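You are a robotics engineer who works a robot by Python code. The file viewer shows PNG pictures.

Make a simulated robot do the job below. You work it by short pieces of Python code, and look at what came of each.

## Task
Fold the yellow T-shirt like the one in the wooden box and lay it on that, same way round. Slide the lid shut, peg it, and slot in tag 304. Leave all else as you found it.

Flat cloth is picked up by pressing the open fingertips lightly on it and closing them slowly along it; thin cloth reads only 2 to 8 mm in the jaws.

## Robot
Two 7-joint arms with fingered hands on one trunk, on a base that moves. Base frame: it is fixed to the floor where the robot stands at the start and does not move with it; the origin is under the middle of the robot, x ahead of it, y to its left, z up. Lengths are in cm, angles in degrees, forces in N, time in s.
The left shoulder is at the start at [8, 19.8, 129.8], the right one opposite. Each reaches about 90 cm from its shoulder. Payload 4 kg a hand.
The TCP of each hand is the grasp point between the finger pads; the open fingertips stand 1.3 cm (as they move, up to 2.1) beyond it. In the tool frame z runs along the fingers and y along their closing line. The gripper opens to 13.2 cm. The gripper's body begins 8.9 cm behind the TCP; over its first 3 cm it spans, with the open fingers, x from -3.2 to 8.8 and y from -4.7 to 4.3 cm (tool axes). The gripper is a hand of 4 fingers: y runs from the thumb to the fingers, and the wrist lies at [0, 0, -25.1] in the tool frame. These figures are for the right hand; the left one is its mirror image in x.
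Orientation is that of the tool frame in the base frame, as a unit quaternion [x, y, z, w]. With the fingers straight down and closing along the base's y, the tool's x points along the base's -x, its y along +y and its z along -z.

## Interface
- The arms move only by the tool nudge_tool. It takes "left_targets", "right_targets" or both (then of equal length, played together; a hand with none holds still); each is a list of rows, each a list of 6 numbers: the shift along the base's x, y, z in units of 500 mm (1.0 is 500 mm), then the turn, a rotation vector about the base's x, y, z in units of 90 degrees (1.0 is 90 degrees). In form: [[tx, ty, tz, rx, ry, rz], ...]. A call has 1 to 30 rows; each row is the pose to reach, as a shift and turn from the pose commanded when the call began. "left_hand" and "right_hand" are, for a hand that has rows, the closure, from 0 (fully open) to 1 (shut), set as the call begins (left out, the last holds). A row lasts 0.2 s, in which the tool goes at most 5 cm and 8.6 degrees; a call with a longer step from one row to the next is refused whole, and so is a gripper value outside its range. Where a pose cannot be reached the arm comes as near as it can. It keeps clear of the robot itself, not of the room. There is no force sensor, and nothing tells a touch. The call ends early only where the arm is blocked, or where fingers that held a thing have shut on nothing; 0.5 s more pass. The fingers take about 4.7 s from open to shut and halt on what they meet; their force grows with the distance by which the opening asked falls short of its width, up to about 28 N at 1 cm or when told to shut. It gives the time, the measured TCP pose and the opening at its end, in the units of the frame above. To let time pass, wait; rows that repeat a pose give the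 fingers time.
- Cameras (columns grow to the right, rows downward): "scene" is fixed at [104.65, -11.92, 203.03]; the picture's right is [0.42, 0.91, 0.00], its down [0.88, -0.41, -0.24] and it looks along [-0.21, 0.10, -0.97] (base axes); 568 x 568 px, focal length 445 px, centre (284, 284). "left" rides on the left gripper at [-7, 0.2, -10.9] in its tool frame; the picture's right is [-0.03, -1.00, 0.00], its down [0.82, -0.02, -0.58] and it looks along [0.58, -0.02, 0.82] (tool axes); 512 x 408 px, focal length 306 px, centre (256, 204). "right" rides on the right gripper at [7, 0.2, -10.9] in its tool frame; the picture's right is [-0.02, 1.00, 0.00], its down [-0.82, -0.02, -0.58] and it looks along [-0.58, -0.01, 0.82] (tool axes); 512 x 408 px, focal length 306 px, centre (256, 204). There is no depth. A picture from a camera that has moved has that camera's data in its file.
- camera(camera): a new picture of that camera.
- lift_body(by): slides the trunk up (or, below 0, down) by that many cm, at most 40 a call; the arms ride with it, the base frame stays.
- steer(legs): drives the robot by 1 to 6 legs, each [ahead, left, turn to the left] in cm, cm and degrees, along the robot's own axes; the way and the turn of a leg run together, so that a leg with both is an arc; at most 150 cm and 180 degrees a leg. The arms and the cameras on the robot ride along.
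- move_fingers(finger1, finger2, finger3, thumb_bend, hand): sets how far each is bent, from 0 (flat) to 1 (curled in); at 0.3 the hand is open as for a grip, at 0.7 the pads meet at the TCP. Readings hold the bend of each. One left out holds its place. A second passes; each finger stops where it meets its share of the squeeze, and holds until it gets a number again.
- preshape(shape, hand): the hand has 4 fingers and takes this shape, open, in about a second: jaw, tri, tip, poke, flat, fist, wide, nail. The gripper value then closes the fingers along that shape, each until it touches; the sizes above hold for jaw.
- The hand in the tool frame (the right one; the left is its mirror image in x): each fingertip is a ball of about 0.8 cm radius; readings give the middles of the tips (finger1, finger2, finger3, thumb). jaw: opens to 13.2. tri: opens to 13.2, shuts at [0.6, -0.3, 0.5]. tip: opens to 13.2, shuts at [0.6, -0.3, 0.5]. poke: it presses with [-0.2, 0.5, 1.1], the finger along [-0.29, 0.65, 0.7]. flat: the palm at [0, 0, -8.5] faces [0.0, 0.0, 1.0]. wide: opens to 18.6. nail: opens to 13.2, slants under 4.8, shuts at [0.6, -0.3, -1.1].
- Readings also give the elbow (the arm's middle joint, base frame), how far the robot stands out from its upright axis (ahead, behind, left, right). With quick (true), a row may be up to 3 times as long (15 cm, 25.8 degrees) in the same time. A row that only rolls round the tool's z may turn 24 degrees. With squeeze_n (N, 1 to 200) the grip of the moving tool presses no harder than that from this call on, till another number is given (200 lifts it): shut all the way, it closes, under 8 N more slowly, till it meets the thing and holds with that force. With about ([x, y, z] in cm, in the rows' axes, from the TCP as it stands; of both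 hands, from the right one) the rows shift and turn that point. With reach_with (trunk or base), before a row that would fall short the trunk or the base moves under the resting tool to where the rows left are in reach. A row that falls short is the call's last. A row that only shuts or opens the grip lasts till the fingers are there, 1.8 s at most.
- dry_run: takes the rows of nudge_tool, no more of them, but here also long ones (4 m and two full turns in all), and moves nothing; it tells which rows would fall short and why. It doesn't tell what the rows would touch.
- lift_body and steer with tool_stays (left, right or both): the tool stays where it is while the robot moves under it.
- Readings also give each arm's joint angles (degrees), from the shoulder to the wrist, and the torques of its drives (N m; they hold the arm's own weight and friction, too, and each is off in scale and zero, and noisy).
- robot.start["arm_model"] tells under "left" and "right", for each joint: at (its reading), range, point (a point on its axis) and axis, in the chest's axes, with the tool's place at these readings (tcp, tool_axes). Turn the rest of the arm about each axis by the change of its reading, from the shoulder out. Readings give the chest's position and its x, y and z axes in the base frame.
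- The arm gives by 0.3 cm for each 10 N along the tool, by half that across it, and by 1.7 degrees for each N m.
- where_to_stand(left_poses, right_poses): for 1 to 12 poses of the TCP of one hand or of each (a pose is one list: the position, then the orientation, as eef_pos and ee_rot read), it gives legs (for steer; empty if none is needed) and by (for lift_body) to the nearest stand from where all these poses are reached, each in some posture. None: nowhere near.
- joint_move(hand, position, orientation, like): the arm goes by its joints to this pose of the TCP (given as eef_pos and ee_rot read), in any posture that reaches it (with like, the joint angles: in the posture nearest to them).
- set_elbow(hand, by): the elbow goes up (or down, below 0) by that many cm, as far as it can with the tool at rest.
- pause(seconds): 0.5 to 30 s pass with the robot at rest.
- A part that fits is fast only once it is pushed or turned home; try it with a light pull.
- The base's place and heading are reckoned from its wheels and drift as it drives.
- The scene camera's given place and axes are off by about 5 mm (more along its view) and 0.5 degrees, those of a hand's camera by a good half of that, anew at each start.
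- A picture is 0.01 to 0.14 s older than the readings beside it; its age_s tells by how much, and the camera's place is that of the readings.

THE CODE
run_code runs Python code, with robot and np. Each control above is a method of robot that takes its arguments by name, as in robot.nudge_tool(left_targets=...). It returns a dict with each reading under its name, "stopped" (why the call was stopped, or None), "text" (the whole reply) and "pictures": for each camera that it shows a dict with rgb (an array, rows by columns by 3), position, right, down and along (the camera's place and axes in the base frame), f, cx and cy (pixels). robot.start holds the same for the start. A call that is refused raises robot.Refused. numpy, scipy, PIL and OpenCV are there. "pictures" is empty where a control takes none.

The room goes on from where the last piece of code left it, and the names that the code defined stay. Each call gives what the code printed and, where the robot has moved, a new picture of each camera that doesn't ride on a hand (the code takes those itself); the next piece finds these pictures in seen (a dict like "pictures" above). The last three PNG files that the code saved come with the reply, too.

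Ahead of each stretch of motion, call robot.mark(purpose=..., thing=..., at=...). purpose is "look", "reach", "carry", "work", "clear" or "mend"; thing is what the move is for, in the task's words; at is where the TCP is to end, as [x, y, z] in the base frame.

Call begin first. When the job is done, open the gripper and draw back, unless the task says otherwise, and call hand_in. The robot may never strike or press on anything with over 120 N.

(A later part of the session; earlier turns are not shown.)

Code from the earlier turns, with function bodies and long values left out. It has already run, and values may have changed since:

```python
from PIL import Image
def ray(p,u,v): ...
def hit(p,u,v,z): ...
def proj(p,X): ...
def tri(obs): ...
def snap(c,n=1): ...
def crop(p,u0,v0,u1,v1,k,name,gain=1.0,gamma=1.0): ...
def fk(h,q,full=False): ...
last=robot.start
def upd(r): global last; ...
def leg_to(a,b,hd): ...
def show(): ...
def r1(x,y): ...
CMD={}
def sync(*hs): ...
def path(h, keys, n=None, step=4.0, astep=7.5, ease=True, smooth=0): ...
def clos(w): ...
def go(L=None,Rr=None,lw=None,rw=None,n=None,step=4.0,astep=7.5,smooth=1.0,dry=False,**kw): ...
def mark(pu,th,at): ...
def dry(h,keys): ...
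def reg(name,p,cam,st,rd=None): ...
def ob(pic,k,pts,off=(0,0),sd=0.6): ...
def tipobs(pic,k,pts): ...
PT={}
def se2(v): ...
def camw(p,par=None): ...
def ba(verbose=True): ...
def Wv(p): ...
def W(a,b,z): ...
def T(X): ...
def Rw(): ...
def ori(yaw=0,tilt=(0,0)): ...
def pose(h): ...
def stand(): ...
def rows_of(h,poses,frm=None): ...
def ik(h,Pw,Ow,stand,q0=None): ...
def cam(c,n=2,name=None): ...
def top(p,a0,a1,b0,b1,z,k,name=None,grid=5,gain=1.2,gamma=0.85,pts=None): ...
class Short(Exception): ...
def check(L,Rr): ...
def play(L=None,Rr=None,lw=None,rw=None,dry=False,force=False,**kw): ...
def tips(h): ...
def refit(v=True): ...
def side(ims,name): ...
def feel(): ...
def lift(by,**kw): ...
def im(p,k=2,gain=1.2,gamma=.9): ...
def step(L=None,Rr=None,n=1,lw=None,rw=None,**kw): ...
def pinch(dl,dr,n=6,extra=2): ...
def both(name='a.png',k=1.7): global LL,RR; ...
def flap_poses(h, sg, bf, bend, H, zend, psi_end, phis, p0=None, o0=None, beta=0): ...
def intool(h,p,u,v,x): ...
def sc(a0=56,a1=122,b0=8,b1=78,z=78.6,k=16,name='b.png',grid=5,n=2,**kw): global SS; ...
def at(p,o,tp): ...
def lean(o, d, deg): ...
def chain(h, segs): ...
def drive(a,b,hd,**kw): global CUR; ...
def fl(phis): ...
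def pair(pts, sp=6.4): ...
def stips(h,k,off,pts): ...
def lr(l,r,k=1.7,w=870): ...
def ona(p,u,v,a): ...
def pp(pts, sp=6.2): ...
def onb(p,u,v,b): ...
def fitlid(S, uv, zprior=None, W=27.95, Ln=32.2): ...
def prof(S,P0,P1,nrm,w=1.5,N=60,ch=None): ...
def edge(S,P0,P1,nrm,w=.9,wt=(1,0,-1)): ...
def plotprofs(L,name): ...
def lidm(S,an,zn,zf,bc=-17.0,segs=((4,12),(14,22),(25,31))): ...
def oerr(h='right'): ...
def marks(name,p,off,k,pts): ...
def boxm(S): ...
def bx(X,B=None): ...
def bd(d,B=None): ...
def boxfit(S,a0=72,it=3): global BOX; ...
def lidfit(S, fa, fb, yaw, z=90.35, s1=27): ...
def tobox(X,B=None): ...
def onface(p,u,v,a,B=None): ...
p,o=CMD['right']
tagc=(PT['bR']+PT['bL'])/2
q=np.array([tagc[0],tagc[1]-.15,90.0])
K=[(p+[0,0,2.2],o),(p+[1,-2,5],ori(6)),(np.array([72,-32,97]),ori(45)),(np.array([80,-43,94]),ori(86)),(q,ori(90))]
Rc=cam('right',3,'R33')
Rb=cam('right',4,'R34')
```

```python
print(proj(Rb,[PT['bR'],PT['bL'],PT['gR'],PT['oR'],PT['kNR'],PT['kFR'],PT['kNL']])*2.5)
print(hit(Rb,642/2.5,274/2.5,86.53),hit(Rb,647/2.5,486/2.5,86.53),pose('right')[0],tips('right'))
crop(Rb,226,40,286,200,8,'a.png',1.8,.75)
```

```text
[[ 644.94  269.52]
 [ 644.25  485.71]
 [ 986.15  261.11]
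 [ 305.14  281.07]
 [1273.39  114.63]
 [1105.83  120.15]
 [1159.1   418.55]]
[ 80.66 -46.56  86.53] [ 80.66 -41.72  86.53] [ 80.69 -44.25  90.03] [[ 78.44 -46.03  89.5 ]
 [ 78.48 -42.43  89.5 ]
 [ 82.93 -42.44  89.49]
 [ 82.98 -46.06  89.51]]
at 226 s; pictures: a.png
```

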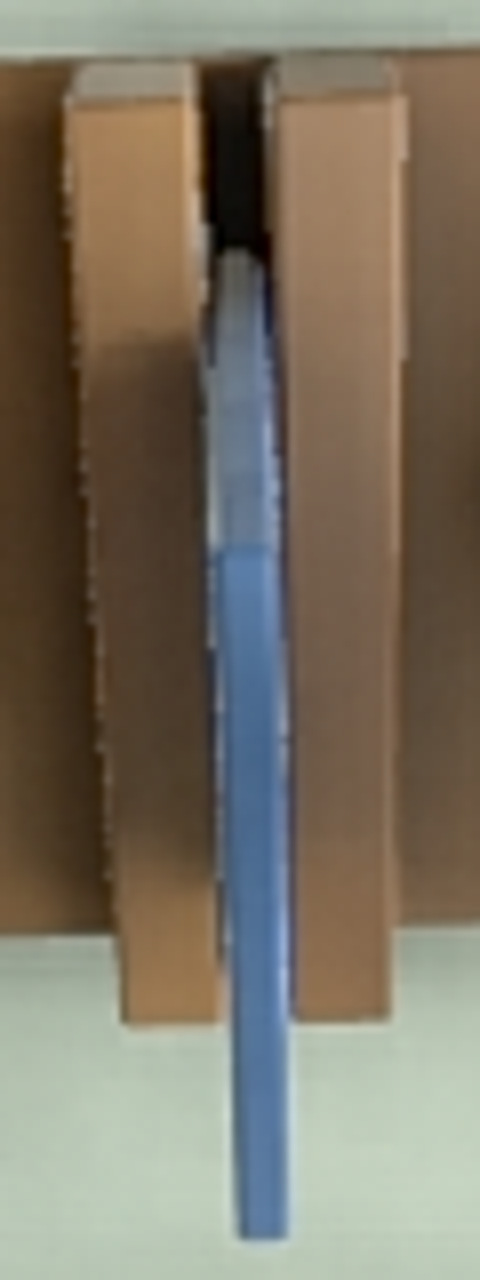

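```python
p,o=CMD['right'];q=np.array([80.63,-44.37,86.2])
mark('reach','tag 304',q)
go(Rr=[(q,o)],n=5,rw=2.0)
Rc=cam('right',3,'R35');crop(Rc,196,60,316,290,4,'a.png',1.5,.8)
print(pose('right')[0])
play(None,[(q,o)],rw=0)
feel()
Rd=cam('right',3,'R36');crop(Rd,196,60,316,290,4,'b.png',1.5,.8)
side([Image.open('a.png').copy(),Image.open('b.png').copy()],'b.png')
```

```text
[ 80.66 -44.33  86.15]
left cmd [59.18 19.52 95.96] is [59.21 19.5  95.96] tipz [94.33 94.27 96.75 96.72] w 4.5 tq [-0.42, 3.86, 11.08, 5.97, 0.24, 0.4, -0.02] ft [ 2.92  0.44  2.91  0.51 -2.99  0.51 -3.03  0.58]
right cmd [ 80.63 -44.37  86.2 ] is [ 80.65 -44.34  86.13] tipz [85.62 85.68 85.58 85.69] w 0.0 tq [-0.4, 17.33, 6.14, 5.71, 0.09, 0.07, -0.28] ft [ 0.68  0.51  0.8   0.46 -0.6   0.55 -0.59  0.44]
at 229 s; pictures: scene, a.png, b.png
```

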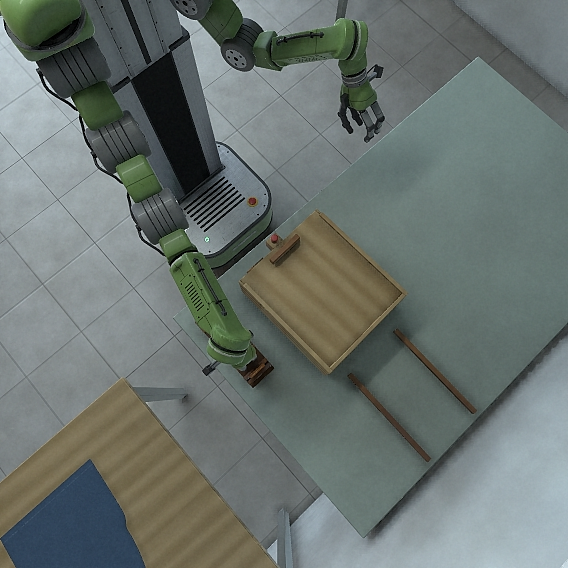

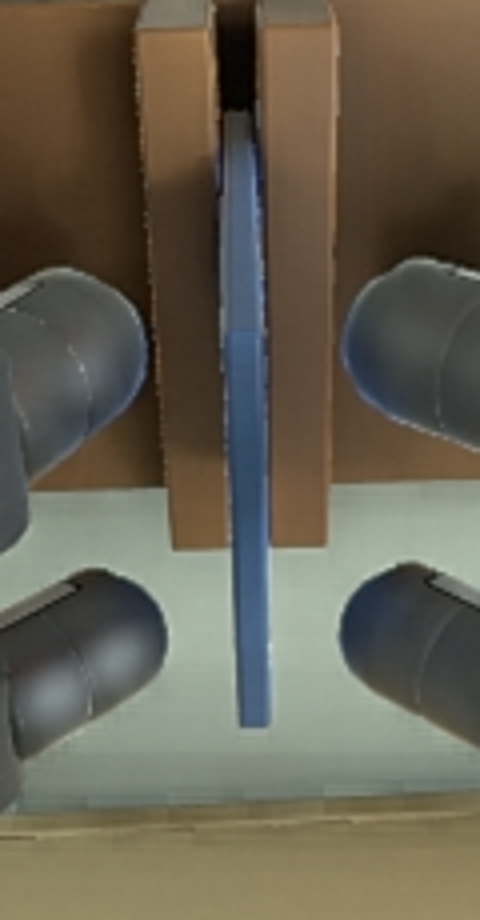

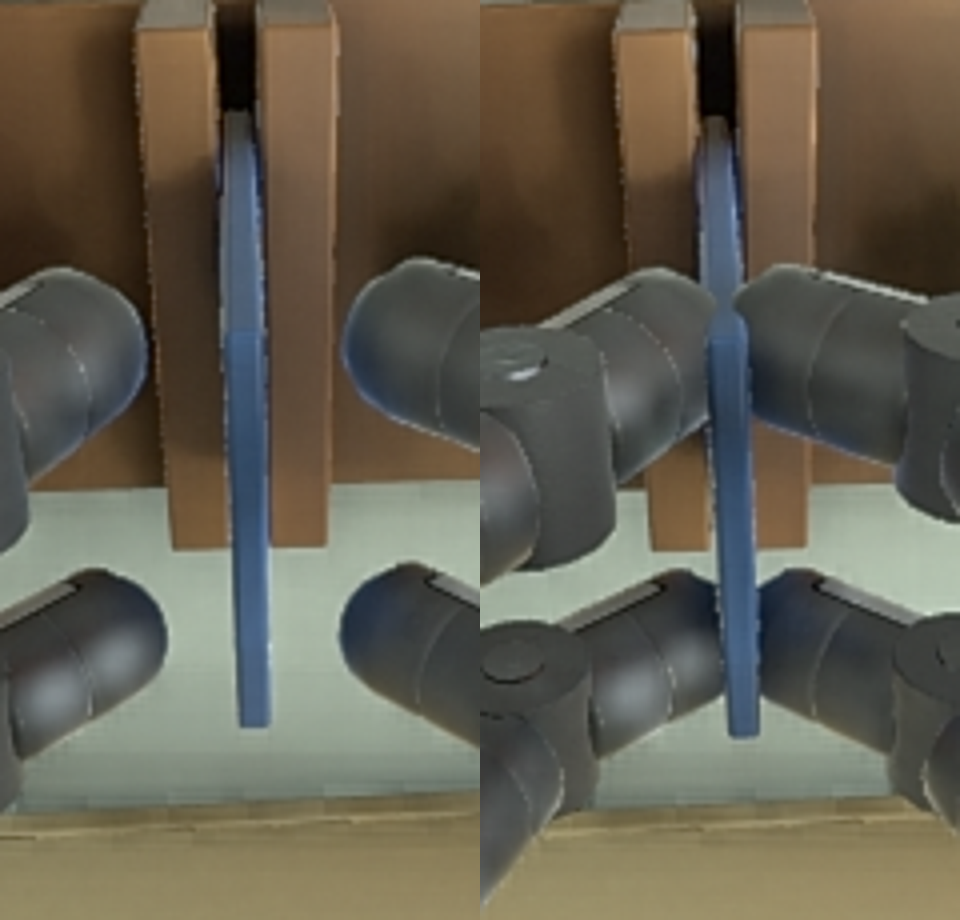

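```python
p,o=CMD['right']
mark('carry','tag 304',p+[0,0,9.8])
play(None,[(p+[0,0,z],o) for z in (.5,1.4,2.6,4.5,7,9,9.8)])
feel()
Rd=cam('right',3,'R37');im(Rd,2.5).save('a.png')
```

```text
left cmd [59.18 19.52 95.96] is [59.2  19.5  95.96] tipz [94.33 94.27 96.75 96.72] w 4.5 tq [-0.62, 4.15, 11.08, 5.81, 0.18, 0.41, 0.01] ft [ 2.92  0.44  2.91  0.51 -2.99  0.51 -3.03  0.58]
right cmd [ 80.63 -44.37  96.  ] is [ 80.7  -44.33  96.01] tipz [95.5  95.56 95.46 95.57] w 0.03 tq [-0.26, 17.61, 6.29, 5.42, 0.11, 0.23, -0.23] ft [ 0.68  0.51  0.8   0.46 -0.6   0.55 -0.59  0.44]
at 231 s; pictures: scene, a.png
```

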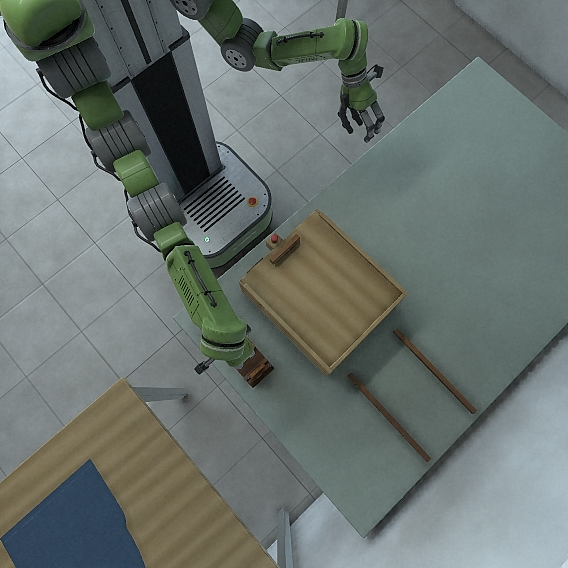

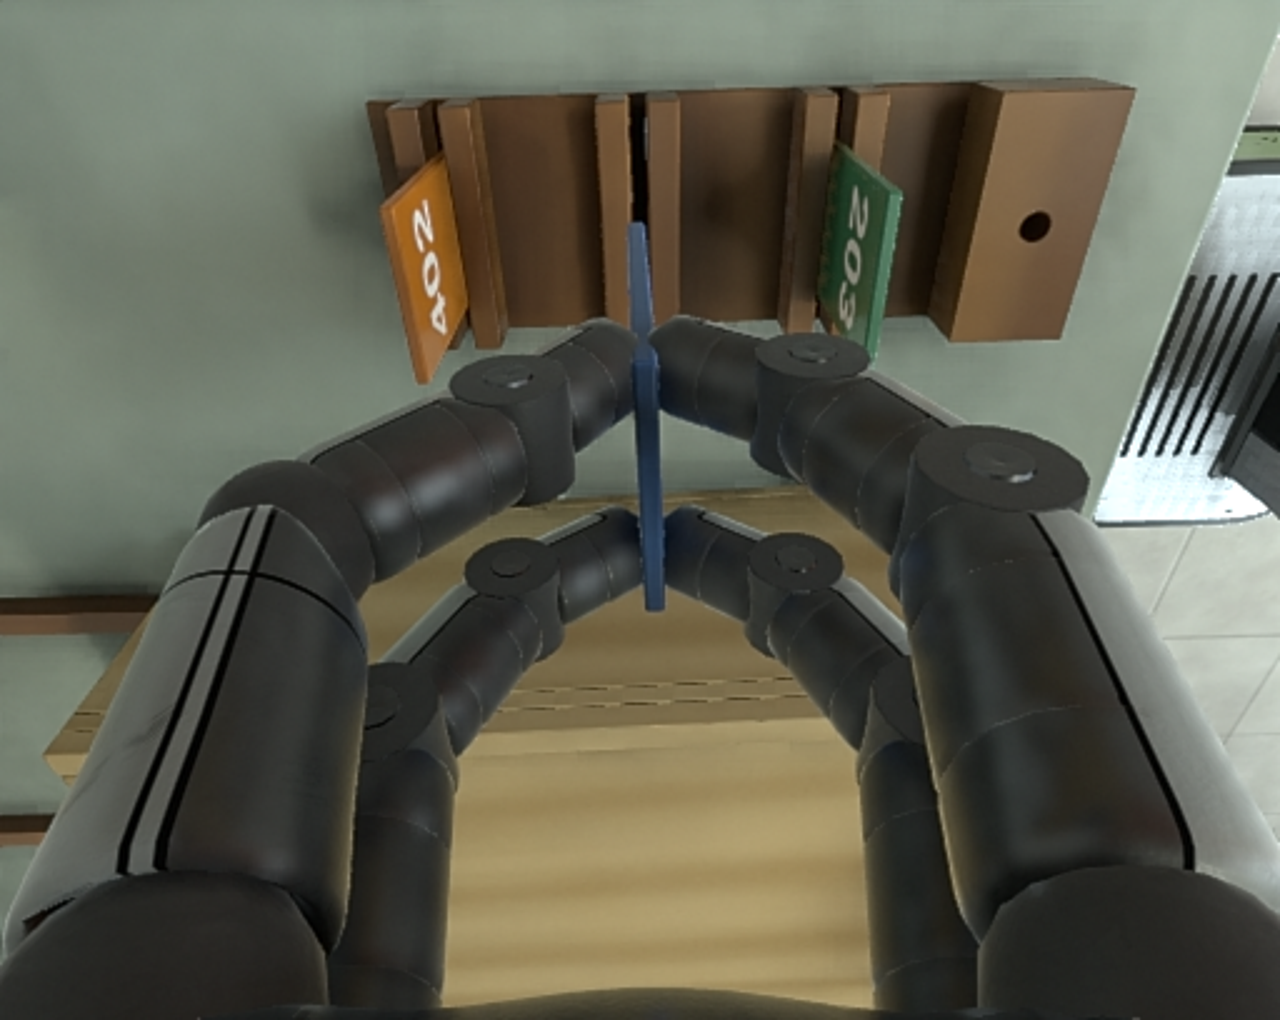

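```python
p,o=CMD['right'];P,O=pose('right')
def rayt(pic,u,v):
    o_,d_=ray(pic,u,v);P,O=pose('right');return O.inv().apply(o_-P),O.inv().apply(d_)
def tz(pic,u,v,z):
    a,d=rayt(pic,u,v);return a+d*(z-a[2])/d[2]
def tx(pic,u,v,x):
    a,d=rayt(pic,u,v);return a+d*(x-a[0])/d[0]
TR=tz(Rd,647/2.5,362/2.5,-.42);TL=tz(Rd,654/2.5,609/2.5,-.42);BR=tx(Rd,637/2.5,223/2.5,TR[0]);print(TR,TL,BR)
oT=ori(90+2.2)
slot=bx([65.43,-25.03,87.35]);print(slot)
q=np.array([slot[0]-.55,slot[1]-.17,95.7])
mark('carry','tag 304',q)
go(Rr=[(np.array([73,-42.5,96.3]),ori(90.5)),(np.array([66.3,-38,96.3]),ori(91.5)),(np.array([65.7,-31.5,96]),oT),(q,oT)],n=12)
feel()
Rd=cam('right',4,'R38');im(Rd,2.5).save('a.png');crop(Rd,216,30,306,190,8,'b.png',1.7,.8)
S=cam('scene',4,'S38')
```

```text
[ 2.25  0.06 -0.42] [-2.7   0.09 -0.42] [ 2.25 -0.11  7.48]
[ 66.72 -25.95  87.35]
left cmd [59.18 19.52 95.96] is [59.2  19.57 95.94] tipz [94.31 94.25 96.73 96.7 ] w 4.5 tq [-0.44, 4.46, 10.83, 5.6, 0.21, 0.41, -0.02] ft [ 2.92  0.44  2.91  0.51 -2.99  0.51 -3.03  0.58]
right cmd [ 66.17 -26.12  95.7 ] is [ 66.15 -26.07  95.7 ] tipz [95.19 95.25 95.15 95.25] w 0.03 tq [0.24, 8.89, 6.41, 5.48, 0.14, 0.17, -0.32] ft [ 0.68  0.51  0.8   0.46 -0.6   0.55 -0.59  0.44]
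at 235 s; pictures: scene, a.png, b.png
```

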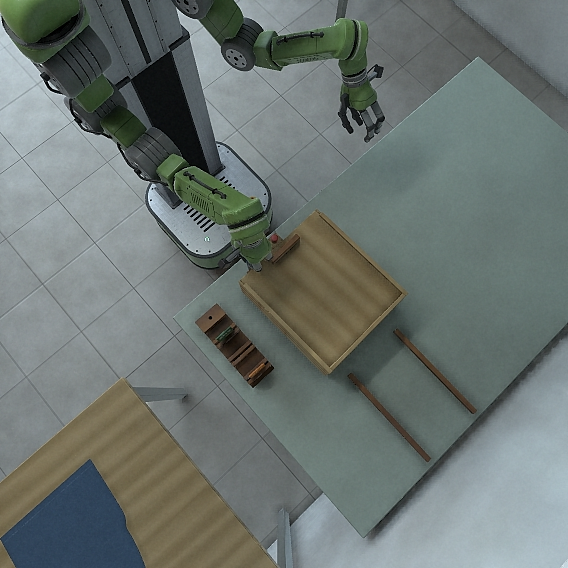

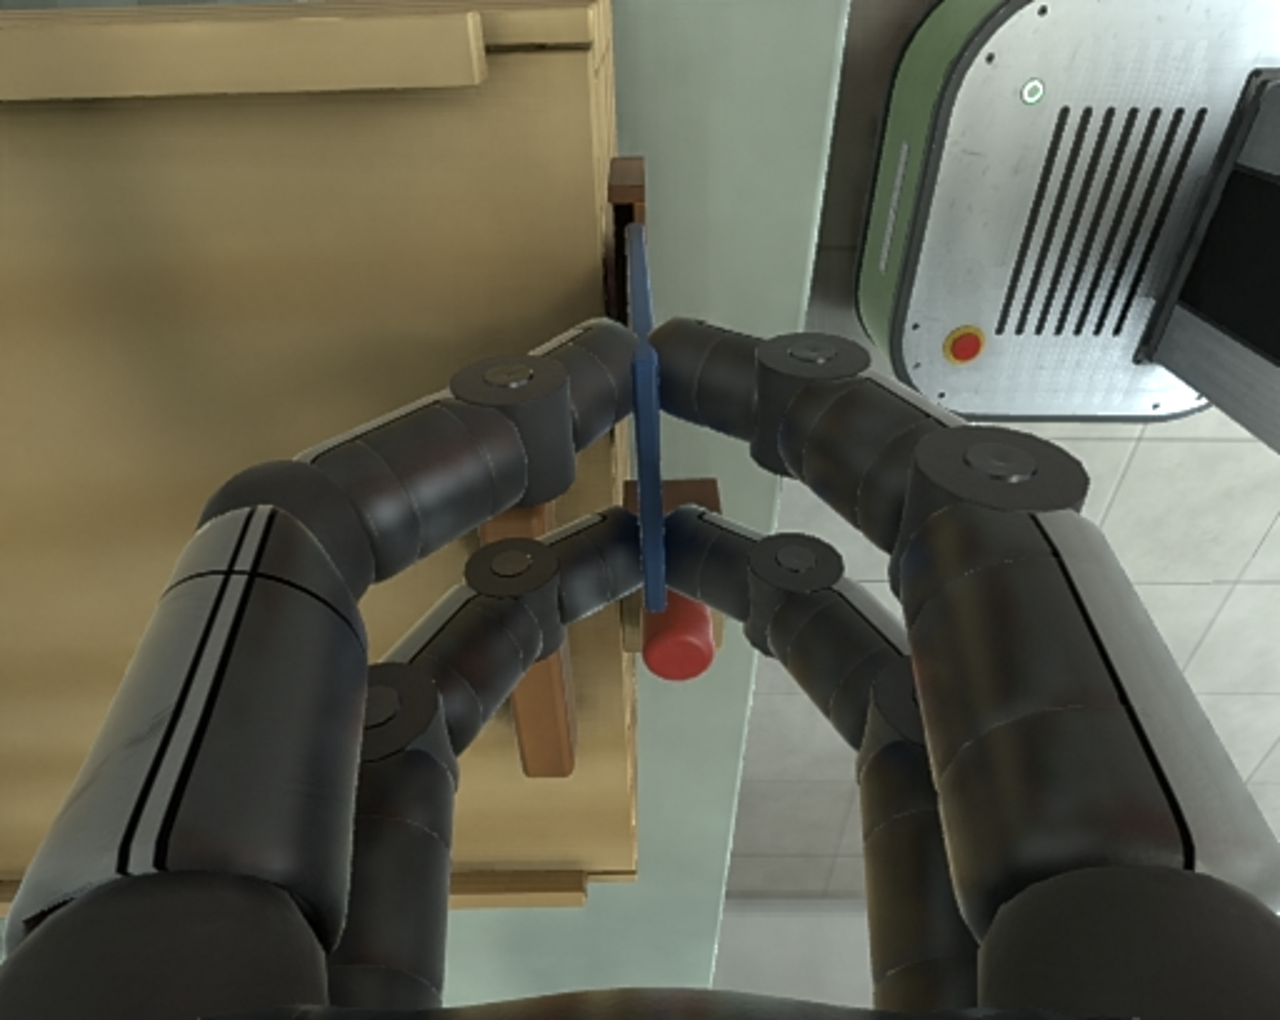

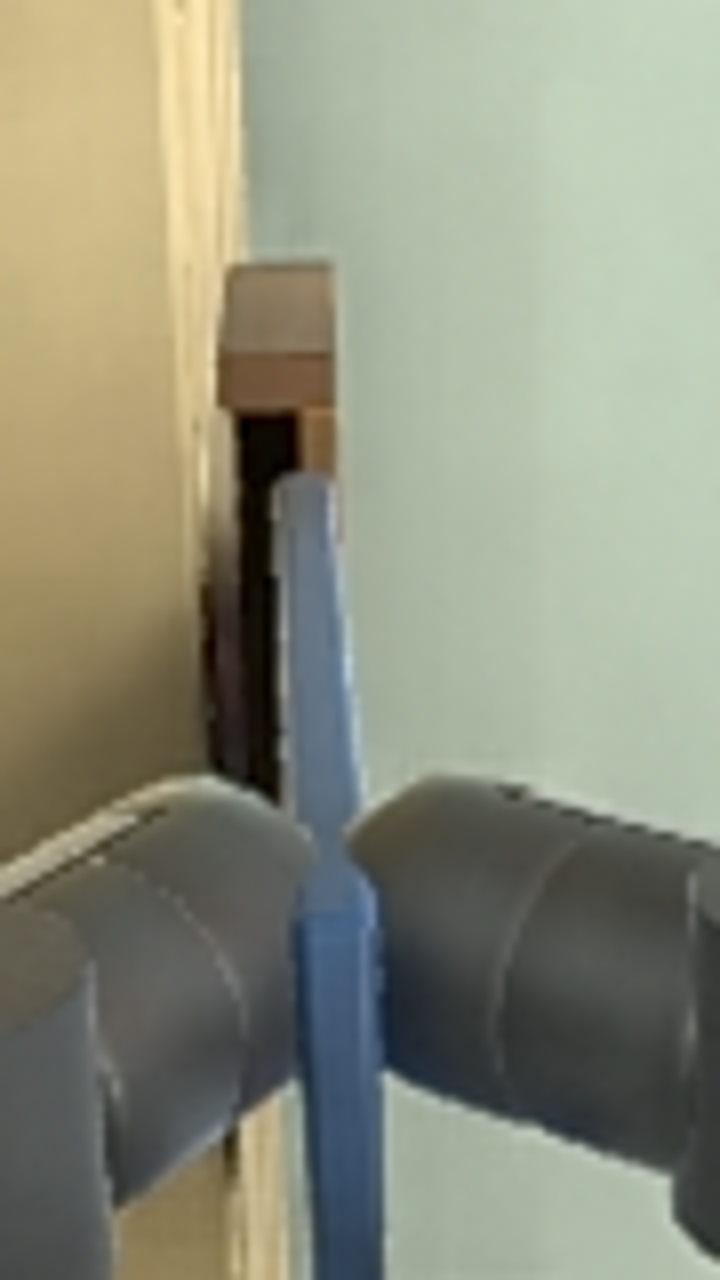

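```python
P,O=pose('right')
for z in (87.2,87.35,87.5):
    zt2=P[2]-z
    print(z,[tz(Rd,216+x/8,30+y/8,zt2) for x,y in ((221,353),(334,353),(222,411),(300,411),(335,411))])
print('foot of pocket',tx(Rd,216+280/8,30+263/8,tz(Rd,216+280/8,30+353/8,P[2]-87.35)[0]),P[2])
print('tag',tx(Rd,216+304/8,30+474/8,2.25),tz(Rd,647/2.5,362/2.5,-.42),tz(Rd,654/2.5,610/2.5,-.42))
# lid's near edge, as a line of the box front
print([tz(Rd,x/2.5,y/2.5,P[2]-90.25) for x,y in ((590,50),(595,190),(627,660),(634,865))])
print('lug',[tobox(hit(Rd,x/2.5,y/2.5,z)) for x,y,z in ((677,654,92.25),(624,652,90.25))], tobox(PT['H']))
print('slot corner, box frame',tobox(hit(Rd,216+222/8,30+411/8,87.35)))
```

```text
87.2 [array([ 2.88, -0.77,  8.5 ]), array([2.86, 0.08, 8.5 ]), array([ 2.46, -0.79,  8.5 ]), array([ 2.45, -0.19,  8.5 ]), array([2.44, 0.07, 8.5 ])]
87.35 [array([ 2.91, -0.77,  8.35]), array([2.89, 0.08, 8.35]), array([ 2.5 , -0.78,  8.35]), array([ 2.48, -0.19,  8.35]), array([2.48, 0.07, 8.35])]
87.5 [array([ 2.94, -0.76,  8.2 ]), array([2.92, 0.08, 8.2 ]), array([ 2.53, -0.77,  8.2 ]), array([ 2.52, -0.19,  8.2 ]), array([2.51, 0.07, 8.2 ])]
foot of pocket [ 2.9  -0.37 11.83] 95.7
tag [ 2.25 -0.16  7.45] [ 2.25  0.05 -0.42] [-2.74  0.09 -0.42]
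[array([ 5.88, -0.89,  5.45]), array([ 3.43, -0.94,  5.45]), array([-10.12,  -0.74,   5.45]), array([-21.41,  -0.85,   5.45])]
lug [array([ 64.16, -17.23,  92.25]), array([ 65.68, -15.3 ,  90.25])] [ 64.02 -16.92  90.11]
slot corner, box frame [ 65.61 -27.6   87.35]
at 235 s; pictures: none, as the robot has not moved
```

```python
p,o=CMD['right'];p=p+bd([.35,-.06,0])
mark('work','tag 304',[p[0],p[1],91.8])
play(None,[(p+[0,0,z],o) for z in (-.15,-.5,-1.0,-1.6)])
feel()
Re=cam('right',4,'R39');crop(Re,216,30,306,190,8,'a.png',1.7,.8)
side([Image.open('b.png').copy(),Image.open('a.png').copy()],'a.png')
```

```text
right off by [ 0.18 -0.09  0.89] 0.6
left cmd [59.18 19.52 95.96] is [59.11 19.52 96.  ] tipz [94.37 94.31 96.8  96.76] w 4.5 tq [-0.63, 4.43, 11.48, 5.57, 0.19, 0.43, -0.01] ft [ 2.92  0.44  2.91  0.51 -2.99  0.51 -3.03  0.58]
right cmd [ 66.53 -26.17  94.1 ] is [ 66.71 -26.26  94.99] tipz [94.46 94.64 94.6  94.54] w 0.07 tq [-1.95, 2.67, 1.45, 0.3, 0.76, 0.84, -0.31] ft [ 0.68  0.51  0.69  0.36 -0.67  0.41 -0.59  0.44]
at 236 s; pictures: scene, a.png
```

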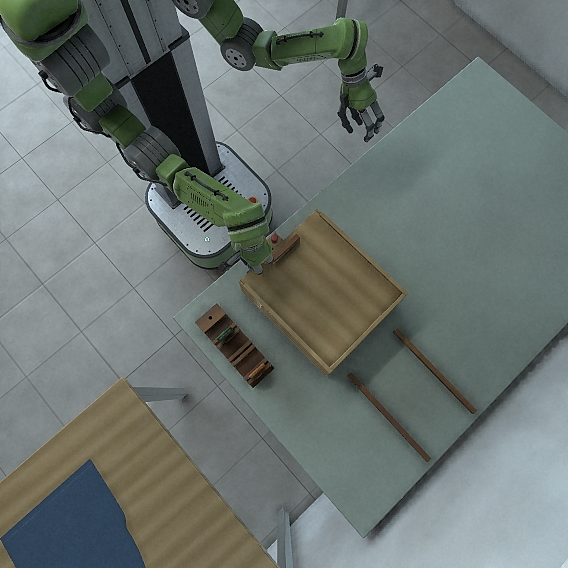

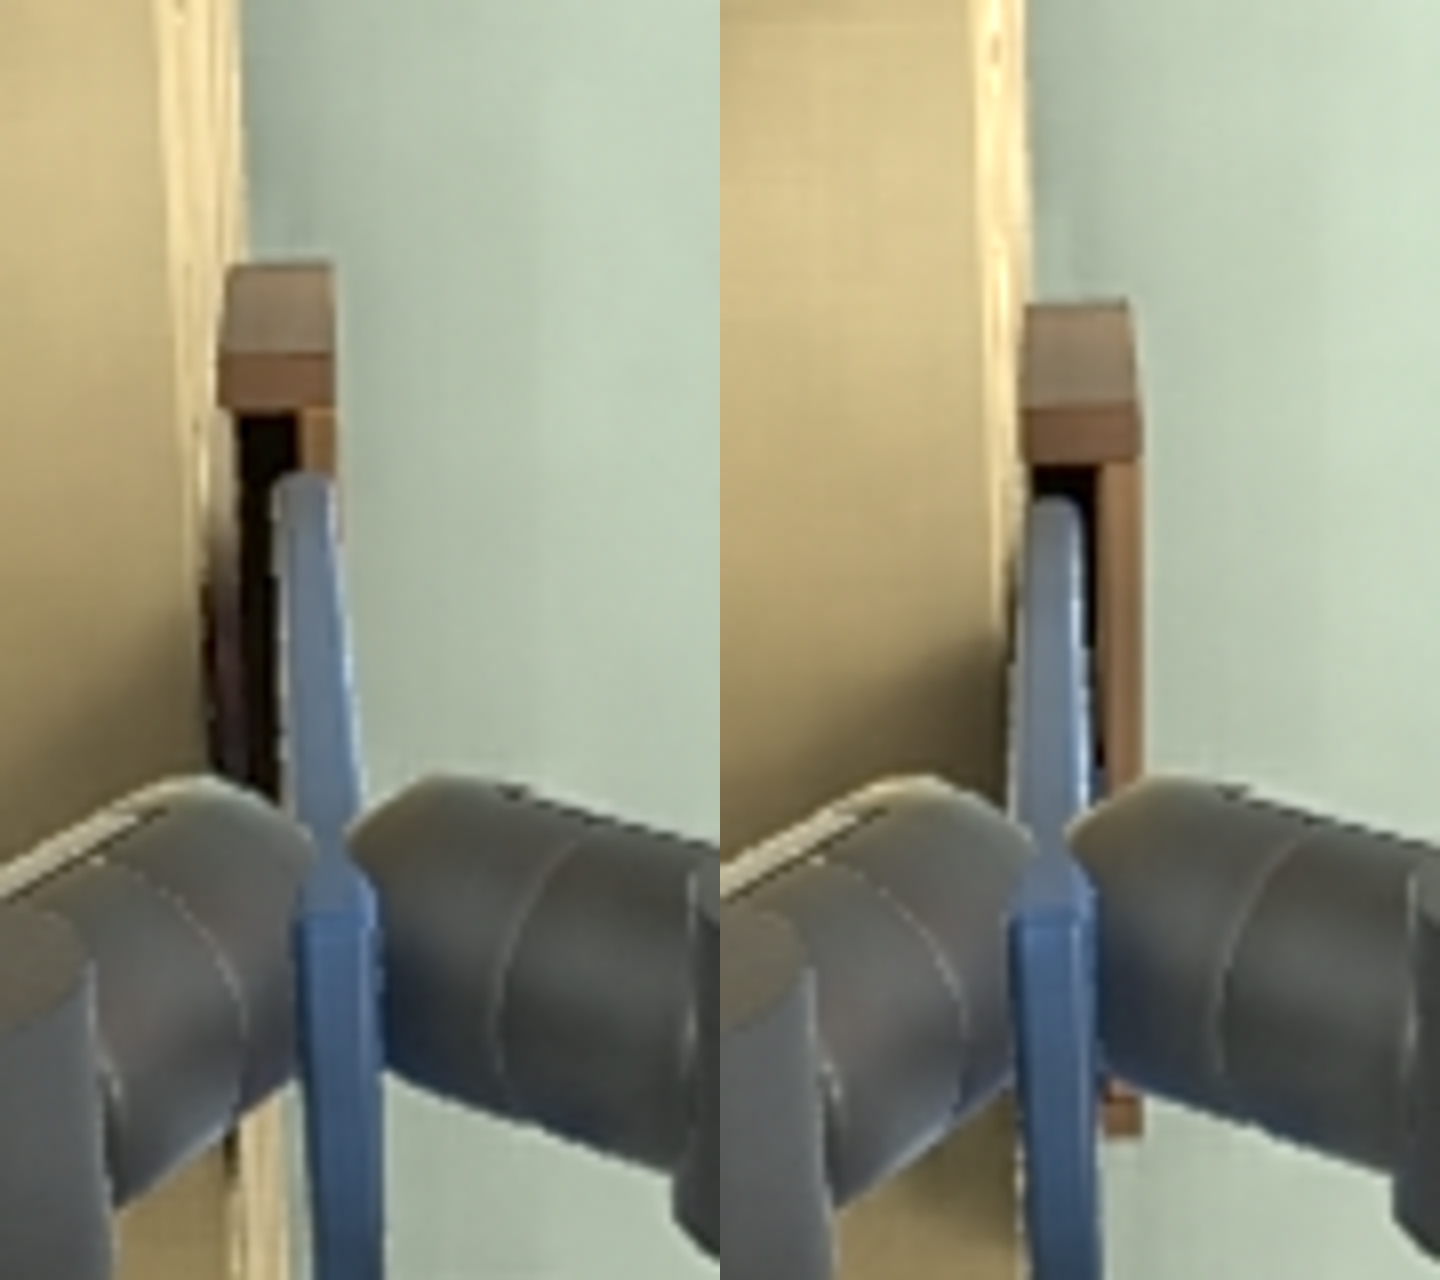

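```python
p,o=CMD['right'];q=p+[0,-.05,1.15]
mark('mend','tag 304',q)
play(None,[(q,o)])
feel()
Rf=cam('right',6,'R40');crop(Rf,216,30,306,260,8,'a.png',1.7,.8)
I=Image.open('a.png');side([I.crop((0,200,720,1300)),I.crop((0,740,720,1840))],'a.png')
```

```text
left cmd [59.18 19.52 95.96] is [59.21 19.58 95.96] tipz [94.33 94.27 96.75 96.72] w 4.5 tq [-0.17, 3.89, 10.68, 5.78, 0.23, 0.48, -0.02] ft [ 2.92  0.44  2.91  0.51 -2.99  0.51 -3.03  0.58]
right cmd [ 66.53 -26.22  95.25] is [ 66.58 -26.17  95.21] tipz [94.7  94.86 94.8  94.76] w 0.05 tq [0.0, 8.97, 6.5, 5.56, 0.02, 0.02, -0.22] ft [ 0.68  0.51  0.69  0.36 -0.67  0.41 -0.59  0.44]
at 236 s; pictures: scene, a.png
```

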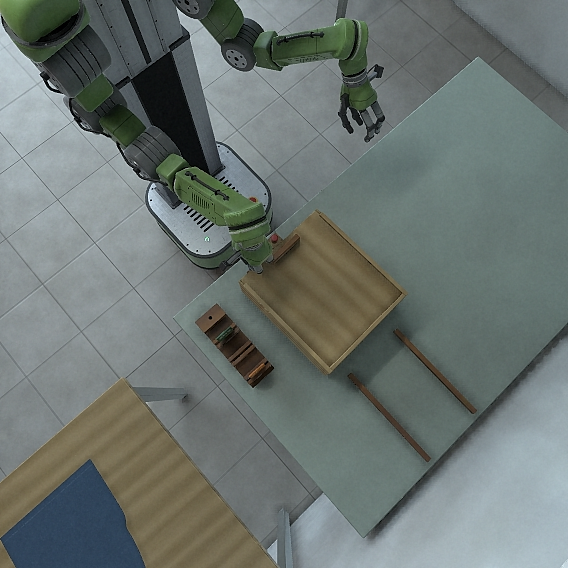

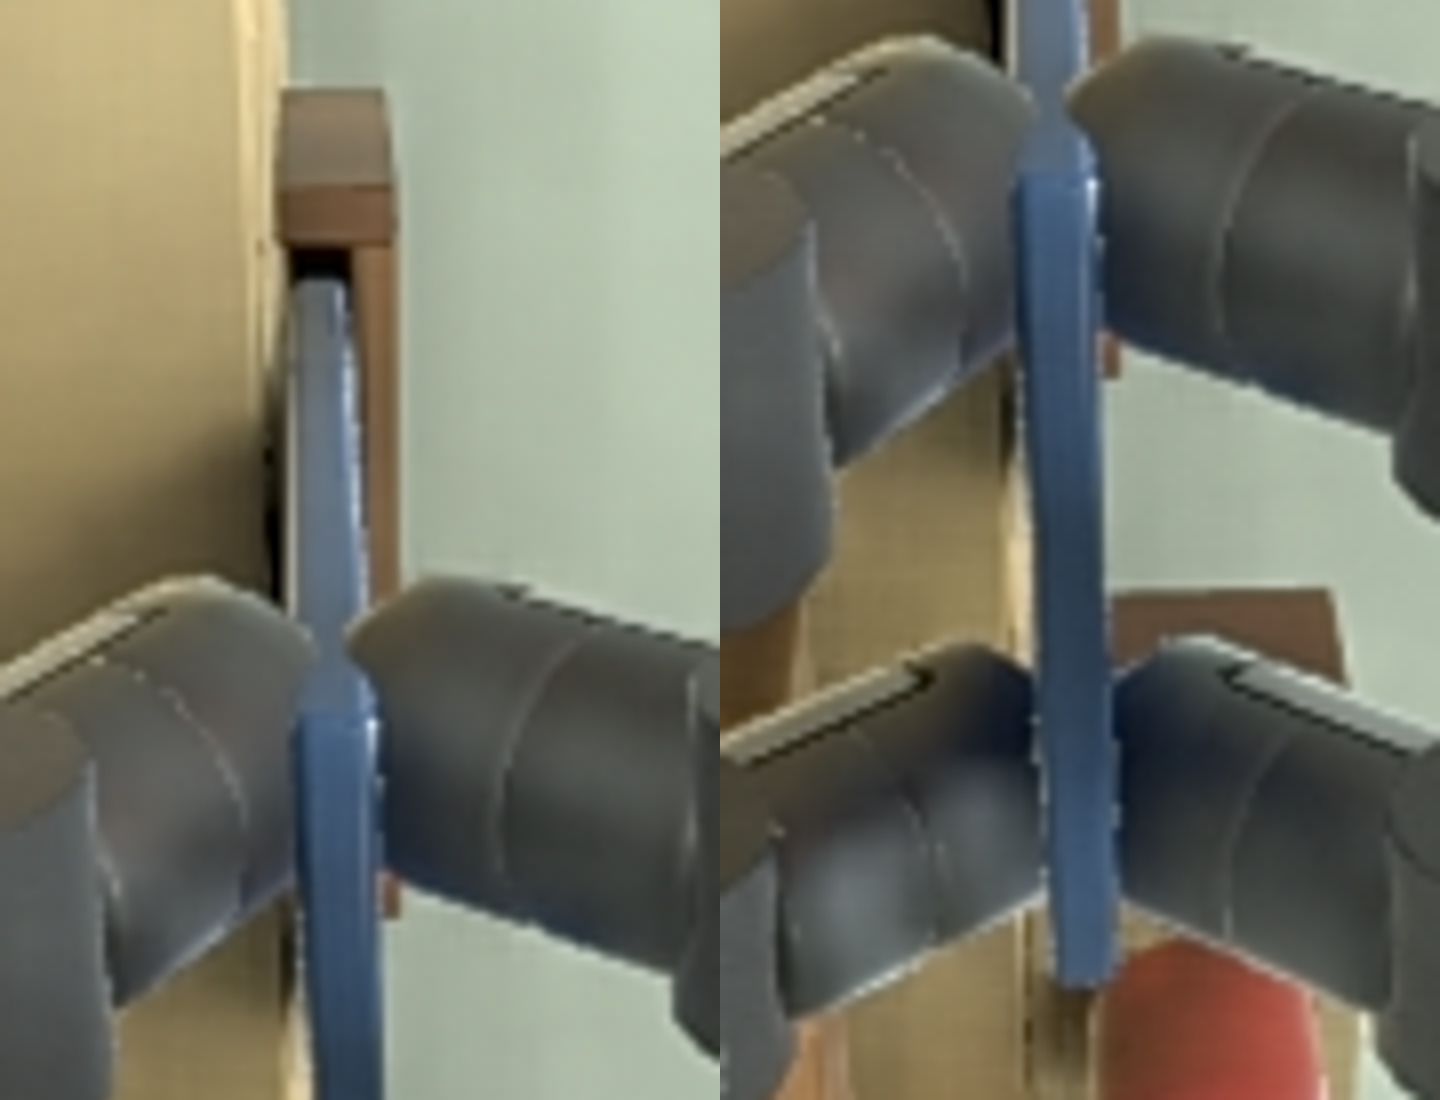

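```python
P,O=pose('right')
for z in (87.35,87.5):
    print(z,[tz(Rf,216+x/8,30+y/8,P[2]-z) for x,y in ((335,386),(282,445),(352,445),(392,445),(398,1080),(398,1116))])
for zz in (7.4,7.5,7.6):print('foot',tz(Rf,216+318/8,30+477/8,zz))
for zz in (-.35,-.42,-.5):print('top',tz(Rf,216+338/8,30+917/8,zz),tz(Rf,216+366/8,30+1724/8,zz))
```

```text
87.35 [array([2.77, 0.11, 7.86]), array([ 2.36, -0.3 ,  7.86]), array([2.35, 0.22, 7.86]), array([2.34, 0.52, 7.86]), array([-2.95,  0.52,  7.86]), array([-3.3 ,  0.52,  7.86])]
87.5 [array([2.8 , 0.1 , 7.71]), array([ 2.4 , -0.3 ,  7.71]), array([2.38, 0.22, 7.71]), array([2.38, 0.52, 7.71]), array([-2.87,  0.52,  7.71]), array([-3.22,  0.52,  7.71])]
foot [ 2.24 -0.03  7.4 ]
foot [ 2.22 -0.03  7.5 ]
foot [ 2.19 -0.03  7.6 ]
top [ 2.22  0.06 -0.35] [-2.9   0.11 -0.35]
top [ 2.25  0.06 -0.42] [-2.84  0.11 -0.42]
top [ 2.29  0.06 -0.5 ] [-2.76  0.11 -0.5 ]
at 236 s; pictures: none, as the robot has not moved
```

```python
p,o=CMD['right'];p=p+[0,-.05,0]
mark('work','tag 304',[p[0],p[1],91.9])
play(None,[(p+[0,0,z],o) for z in (-.05,-.3,-.6)])
feel()
Rg=cam('right',4,'R41');crop(Rg,216,55,306,190,8,'a.png',1.7,.8)
```

```text
left cmd [59.18 19.52 95.96] is [59.2  19.56 95.95] tipz [94.32 94.26 96.74 96.71] w 4.5 tq [-0.63, 4.64, 11.03, 5.6, 0.18, 0.48, -0.01] ft [ 2.92  0.44  2.91  0.51 -2.99  0.51 -3.03  0.58]
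right cmd [ 66.53 -26.27  94.65] is [ 66.58 -26.25  94.7 ] tipz [94.19 94.35 94.29 94.25] w 0.05 tq [-0.03, 9.65, 6.33, 5.71, 0.06, 0.14, -0.29] ft [ 0.68  0.51  0.69  0.36 -0.67  0.41 -0.59  0.44]
at 237 s; pictures: scene, a.png
```

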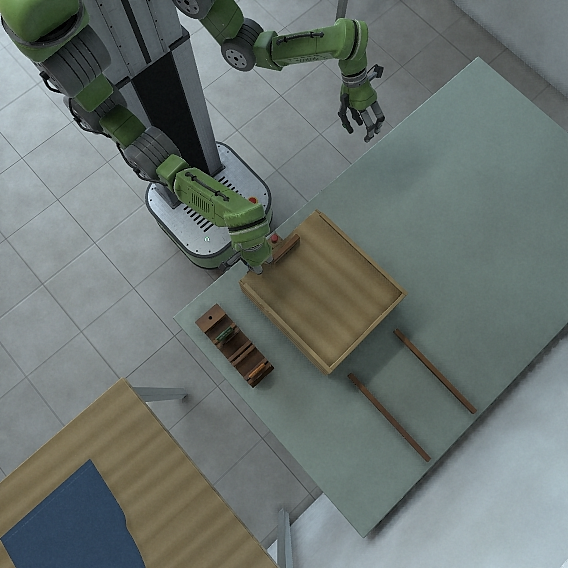

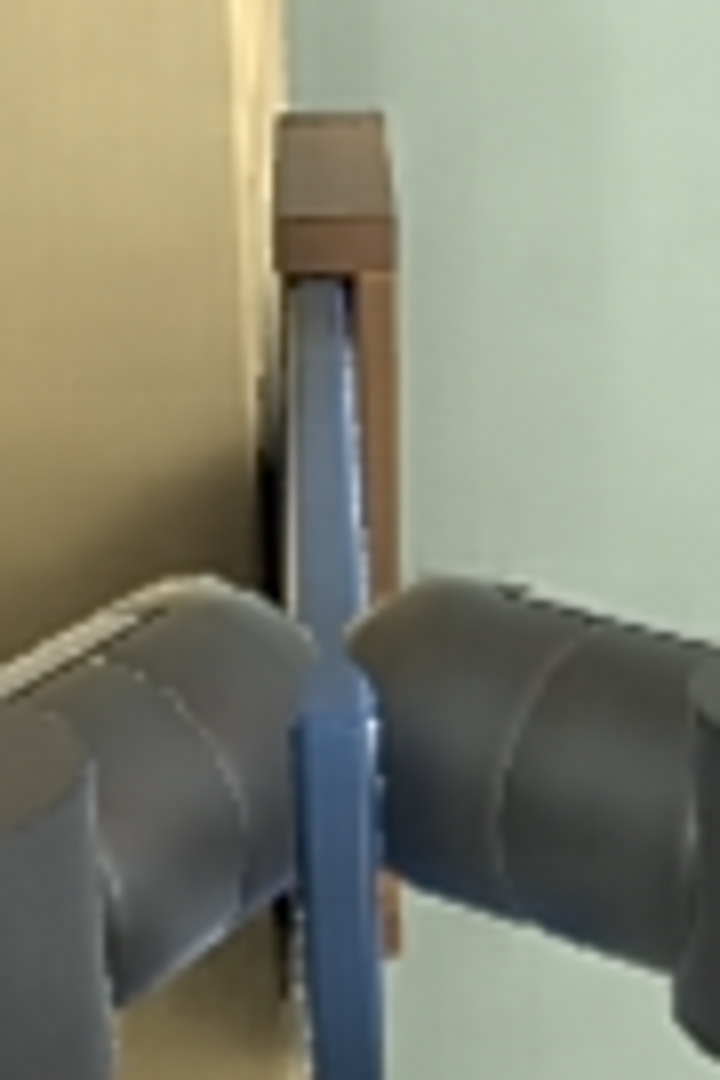

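```python
p,o=CMD['right']
mark('work','tag 304',[p[0],p[1],91.85])
play(None,[(p+[0.02*t,0,z],o) for t,z in enumerate((-.6,-1.3,-2.0,-2.5,-2.8))])
feel()
Rg=cam('right',4,'R42');im(Rg,2.5).save('a.png')
```

```text
right off by [0.03 0.06 0.32] 0.2
left cmd [59.18 19.52 95.96] is [59.12 19.59 95.97] tipz [94.34 94.28 96.77 96.73] w 4.5 tq [-0.78, 4.81, 10.5, 5.45, 0.1, 0.52, -0.01] ft [ 2.92  0.44  2.91  0.51 -2.99  0.51 -3.03  0.58]
right cmd [ 66.61 -26.27  91.85] is [ 66.63 -26.21  92.17] tipz [91.66 91.81 91.76 91.73] w 0.05 tq [0.12, 8.06, 4.18, 4.07, 0.01, 0.32, -0.25] ft [ 0.68  0.51  0.69  0.36 -0.67  0.41 -0.59  0.44]
at 239 s; pictures: scene, a.png
```

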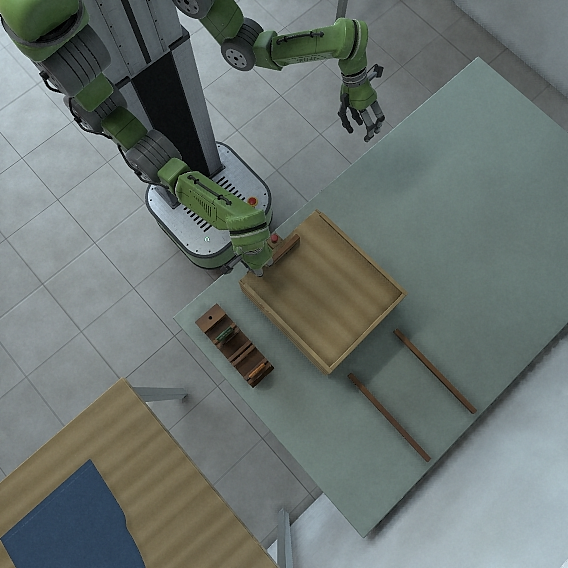

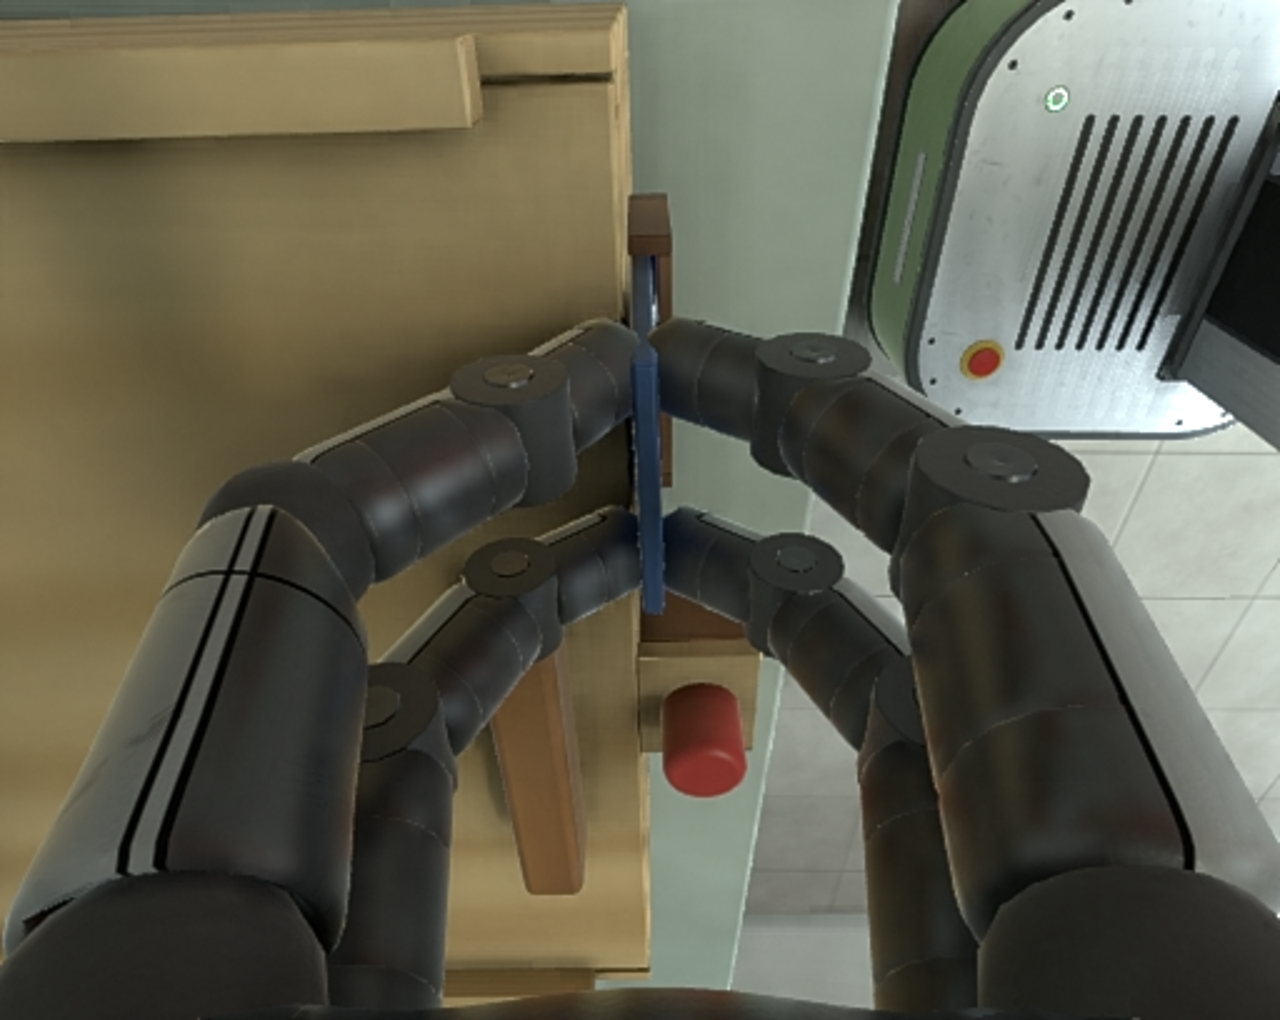

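```python
p,o=CMD['right']
q=np.array([52,-31,97.])
oq=lean(ori(25),(-1,0),22)
K=[(p+[-4,-1,5.5],lean(ori(80),(-1,0),6)),(q,oq)]
print(go(Rr=[(p+[0,0,3.2],o)]+K,dry=True))
mark('clear','tag 304',q)
play(None,[(p+[0,0,.25],o)],rw=2.0)
feel()
```

```text
13 rows: every row is in reach
True
left cmd [59.18 19.52 95.96] is [59.18 19.58 95.94] tipz [94.31 94.25 96.73 96.7 ] w 4.5 tq [-0.64, 3.92, 11.07, 5.67, 0.26, 0.37, 0.03] ft [ 2.92  0.44  2.91  0.51 -2.99  0.51 -3.03  0.58]
right cmd [ 66.61 -26.27  92.1 ] is [ 66.62 -26.2   92.22] tipz [91.64 91.73 91.78 91.68] w 0.35 tq [0.5, 8.48, 5.5, 5.52, 0.06, 0.06, -0.3] ft [ 0.88  0.58  0.98  0.49 -0.84  0.44 -0.85  0.54]
at 240 s; pictures: scene
```

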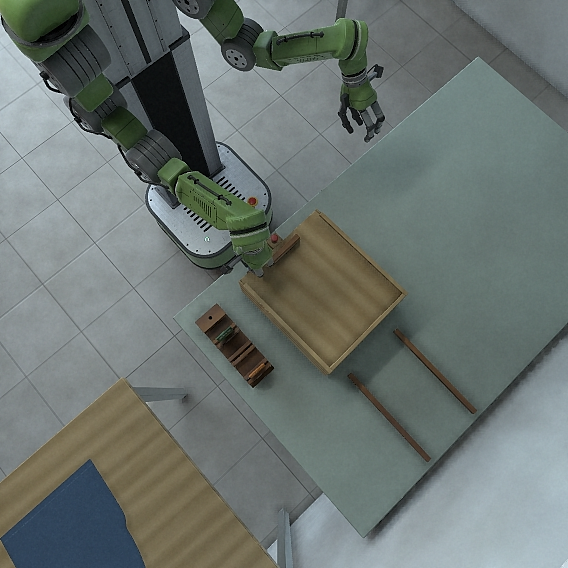

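```python
p,o=CMD['right']
play(None,[(p,o)],rw=2.2)
print(last['right_gripper_width'])
assert last['right_gripper_width']>1.5
play(None,[(p+[0,0,1.2],o),(p+[0,0,3.2],o)])
go(Rr=K,rw=13.2,n=14)
show()
Rg=cam('right',4,'R43');im(Rg,2.5).rotate(180).save('a.png')
S=cam('scene',6,'S43');top(S,55,140,-56,10,90.3,12,'b.png',grid=0)
```

```text
2.33
t 244.4 stand [ 14.19 -11.82   0.25 130.45]
left [59.15 19.55 95.97] w 4.5 q [23.2, -36.5, 66.1, 95.6, 54.9, -127.3, -153.7] bend [0.57, 0.56, 0.56, 0.56]
right [ 52.03 -30.95  97.03] w 13.2 q [-0.9, -66.0, 78.7, 107.7, 41.5, -121.6, -72.1] bend [0.3, 0.3, 0.3, 0.3]
at 244 s; pictures: scene, a.png, b.png
```

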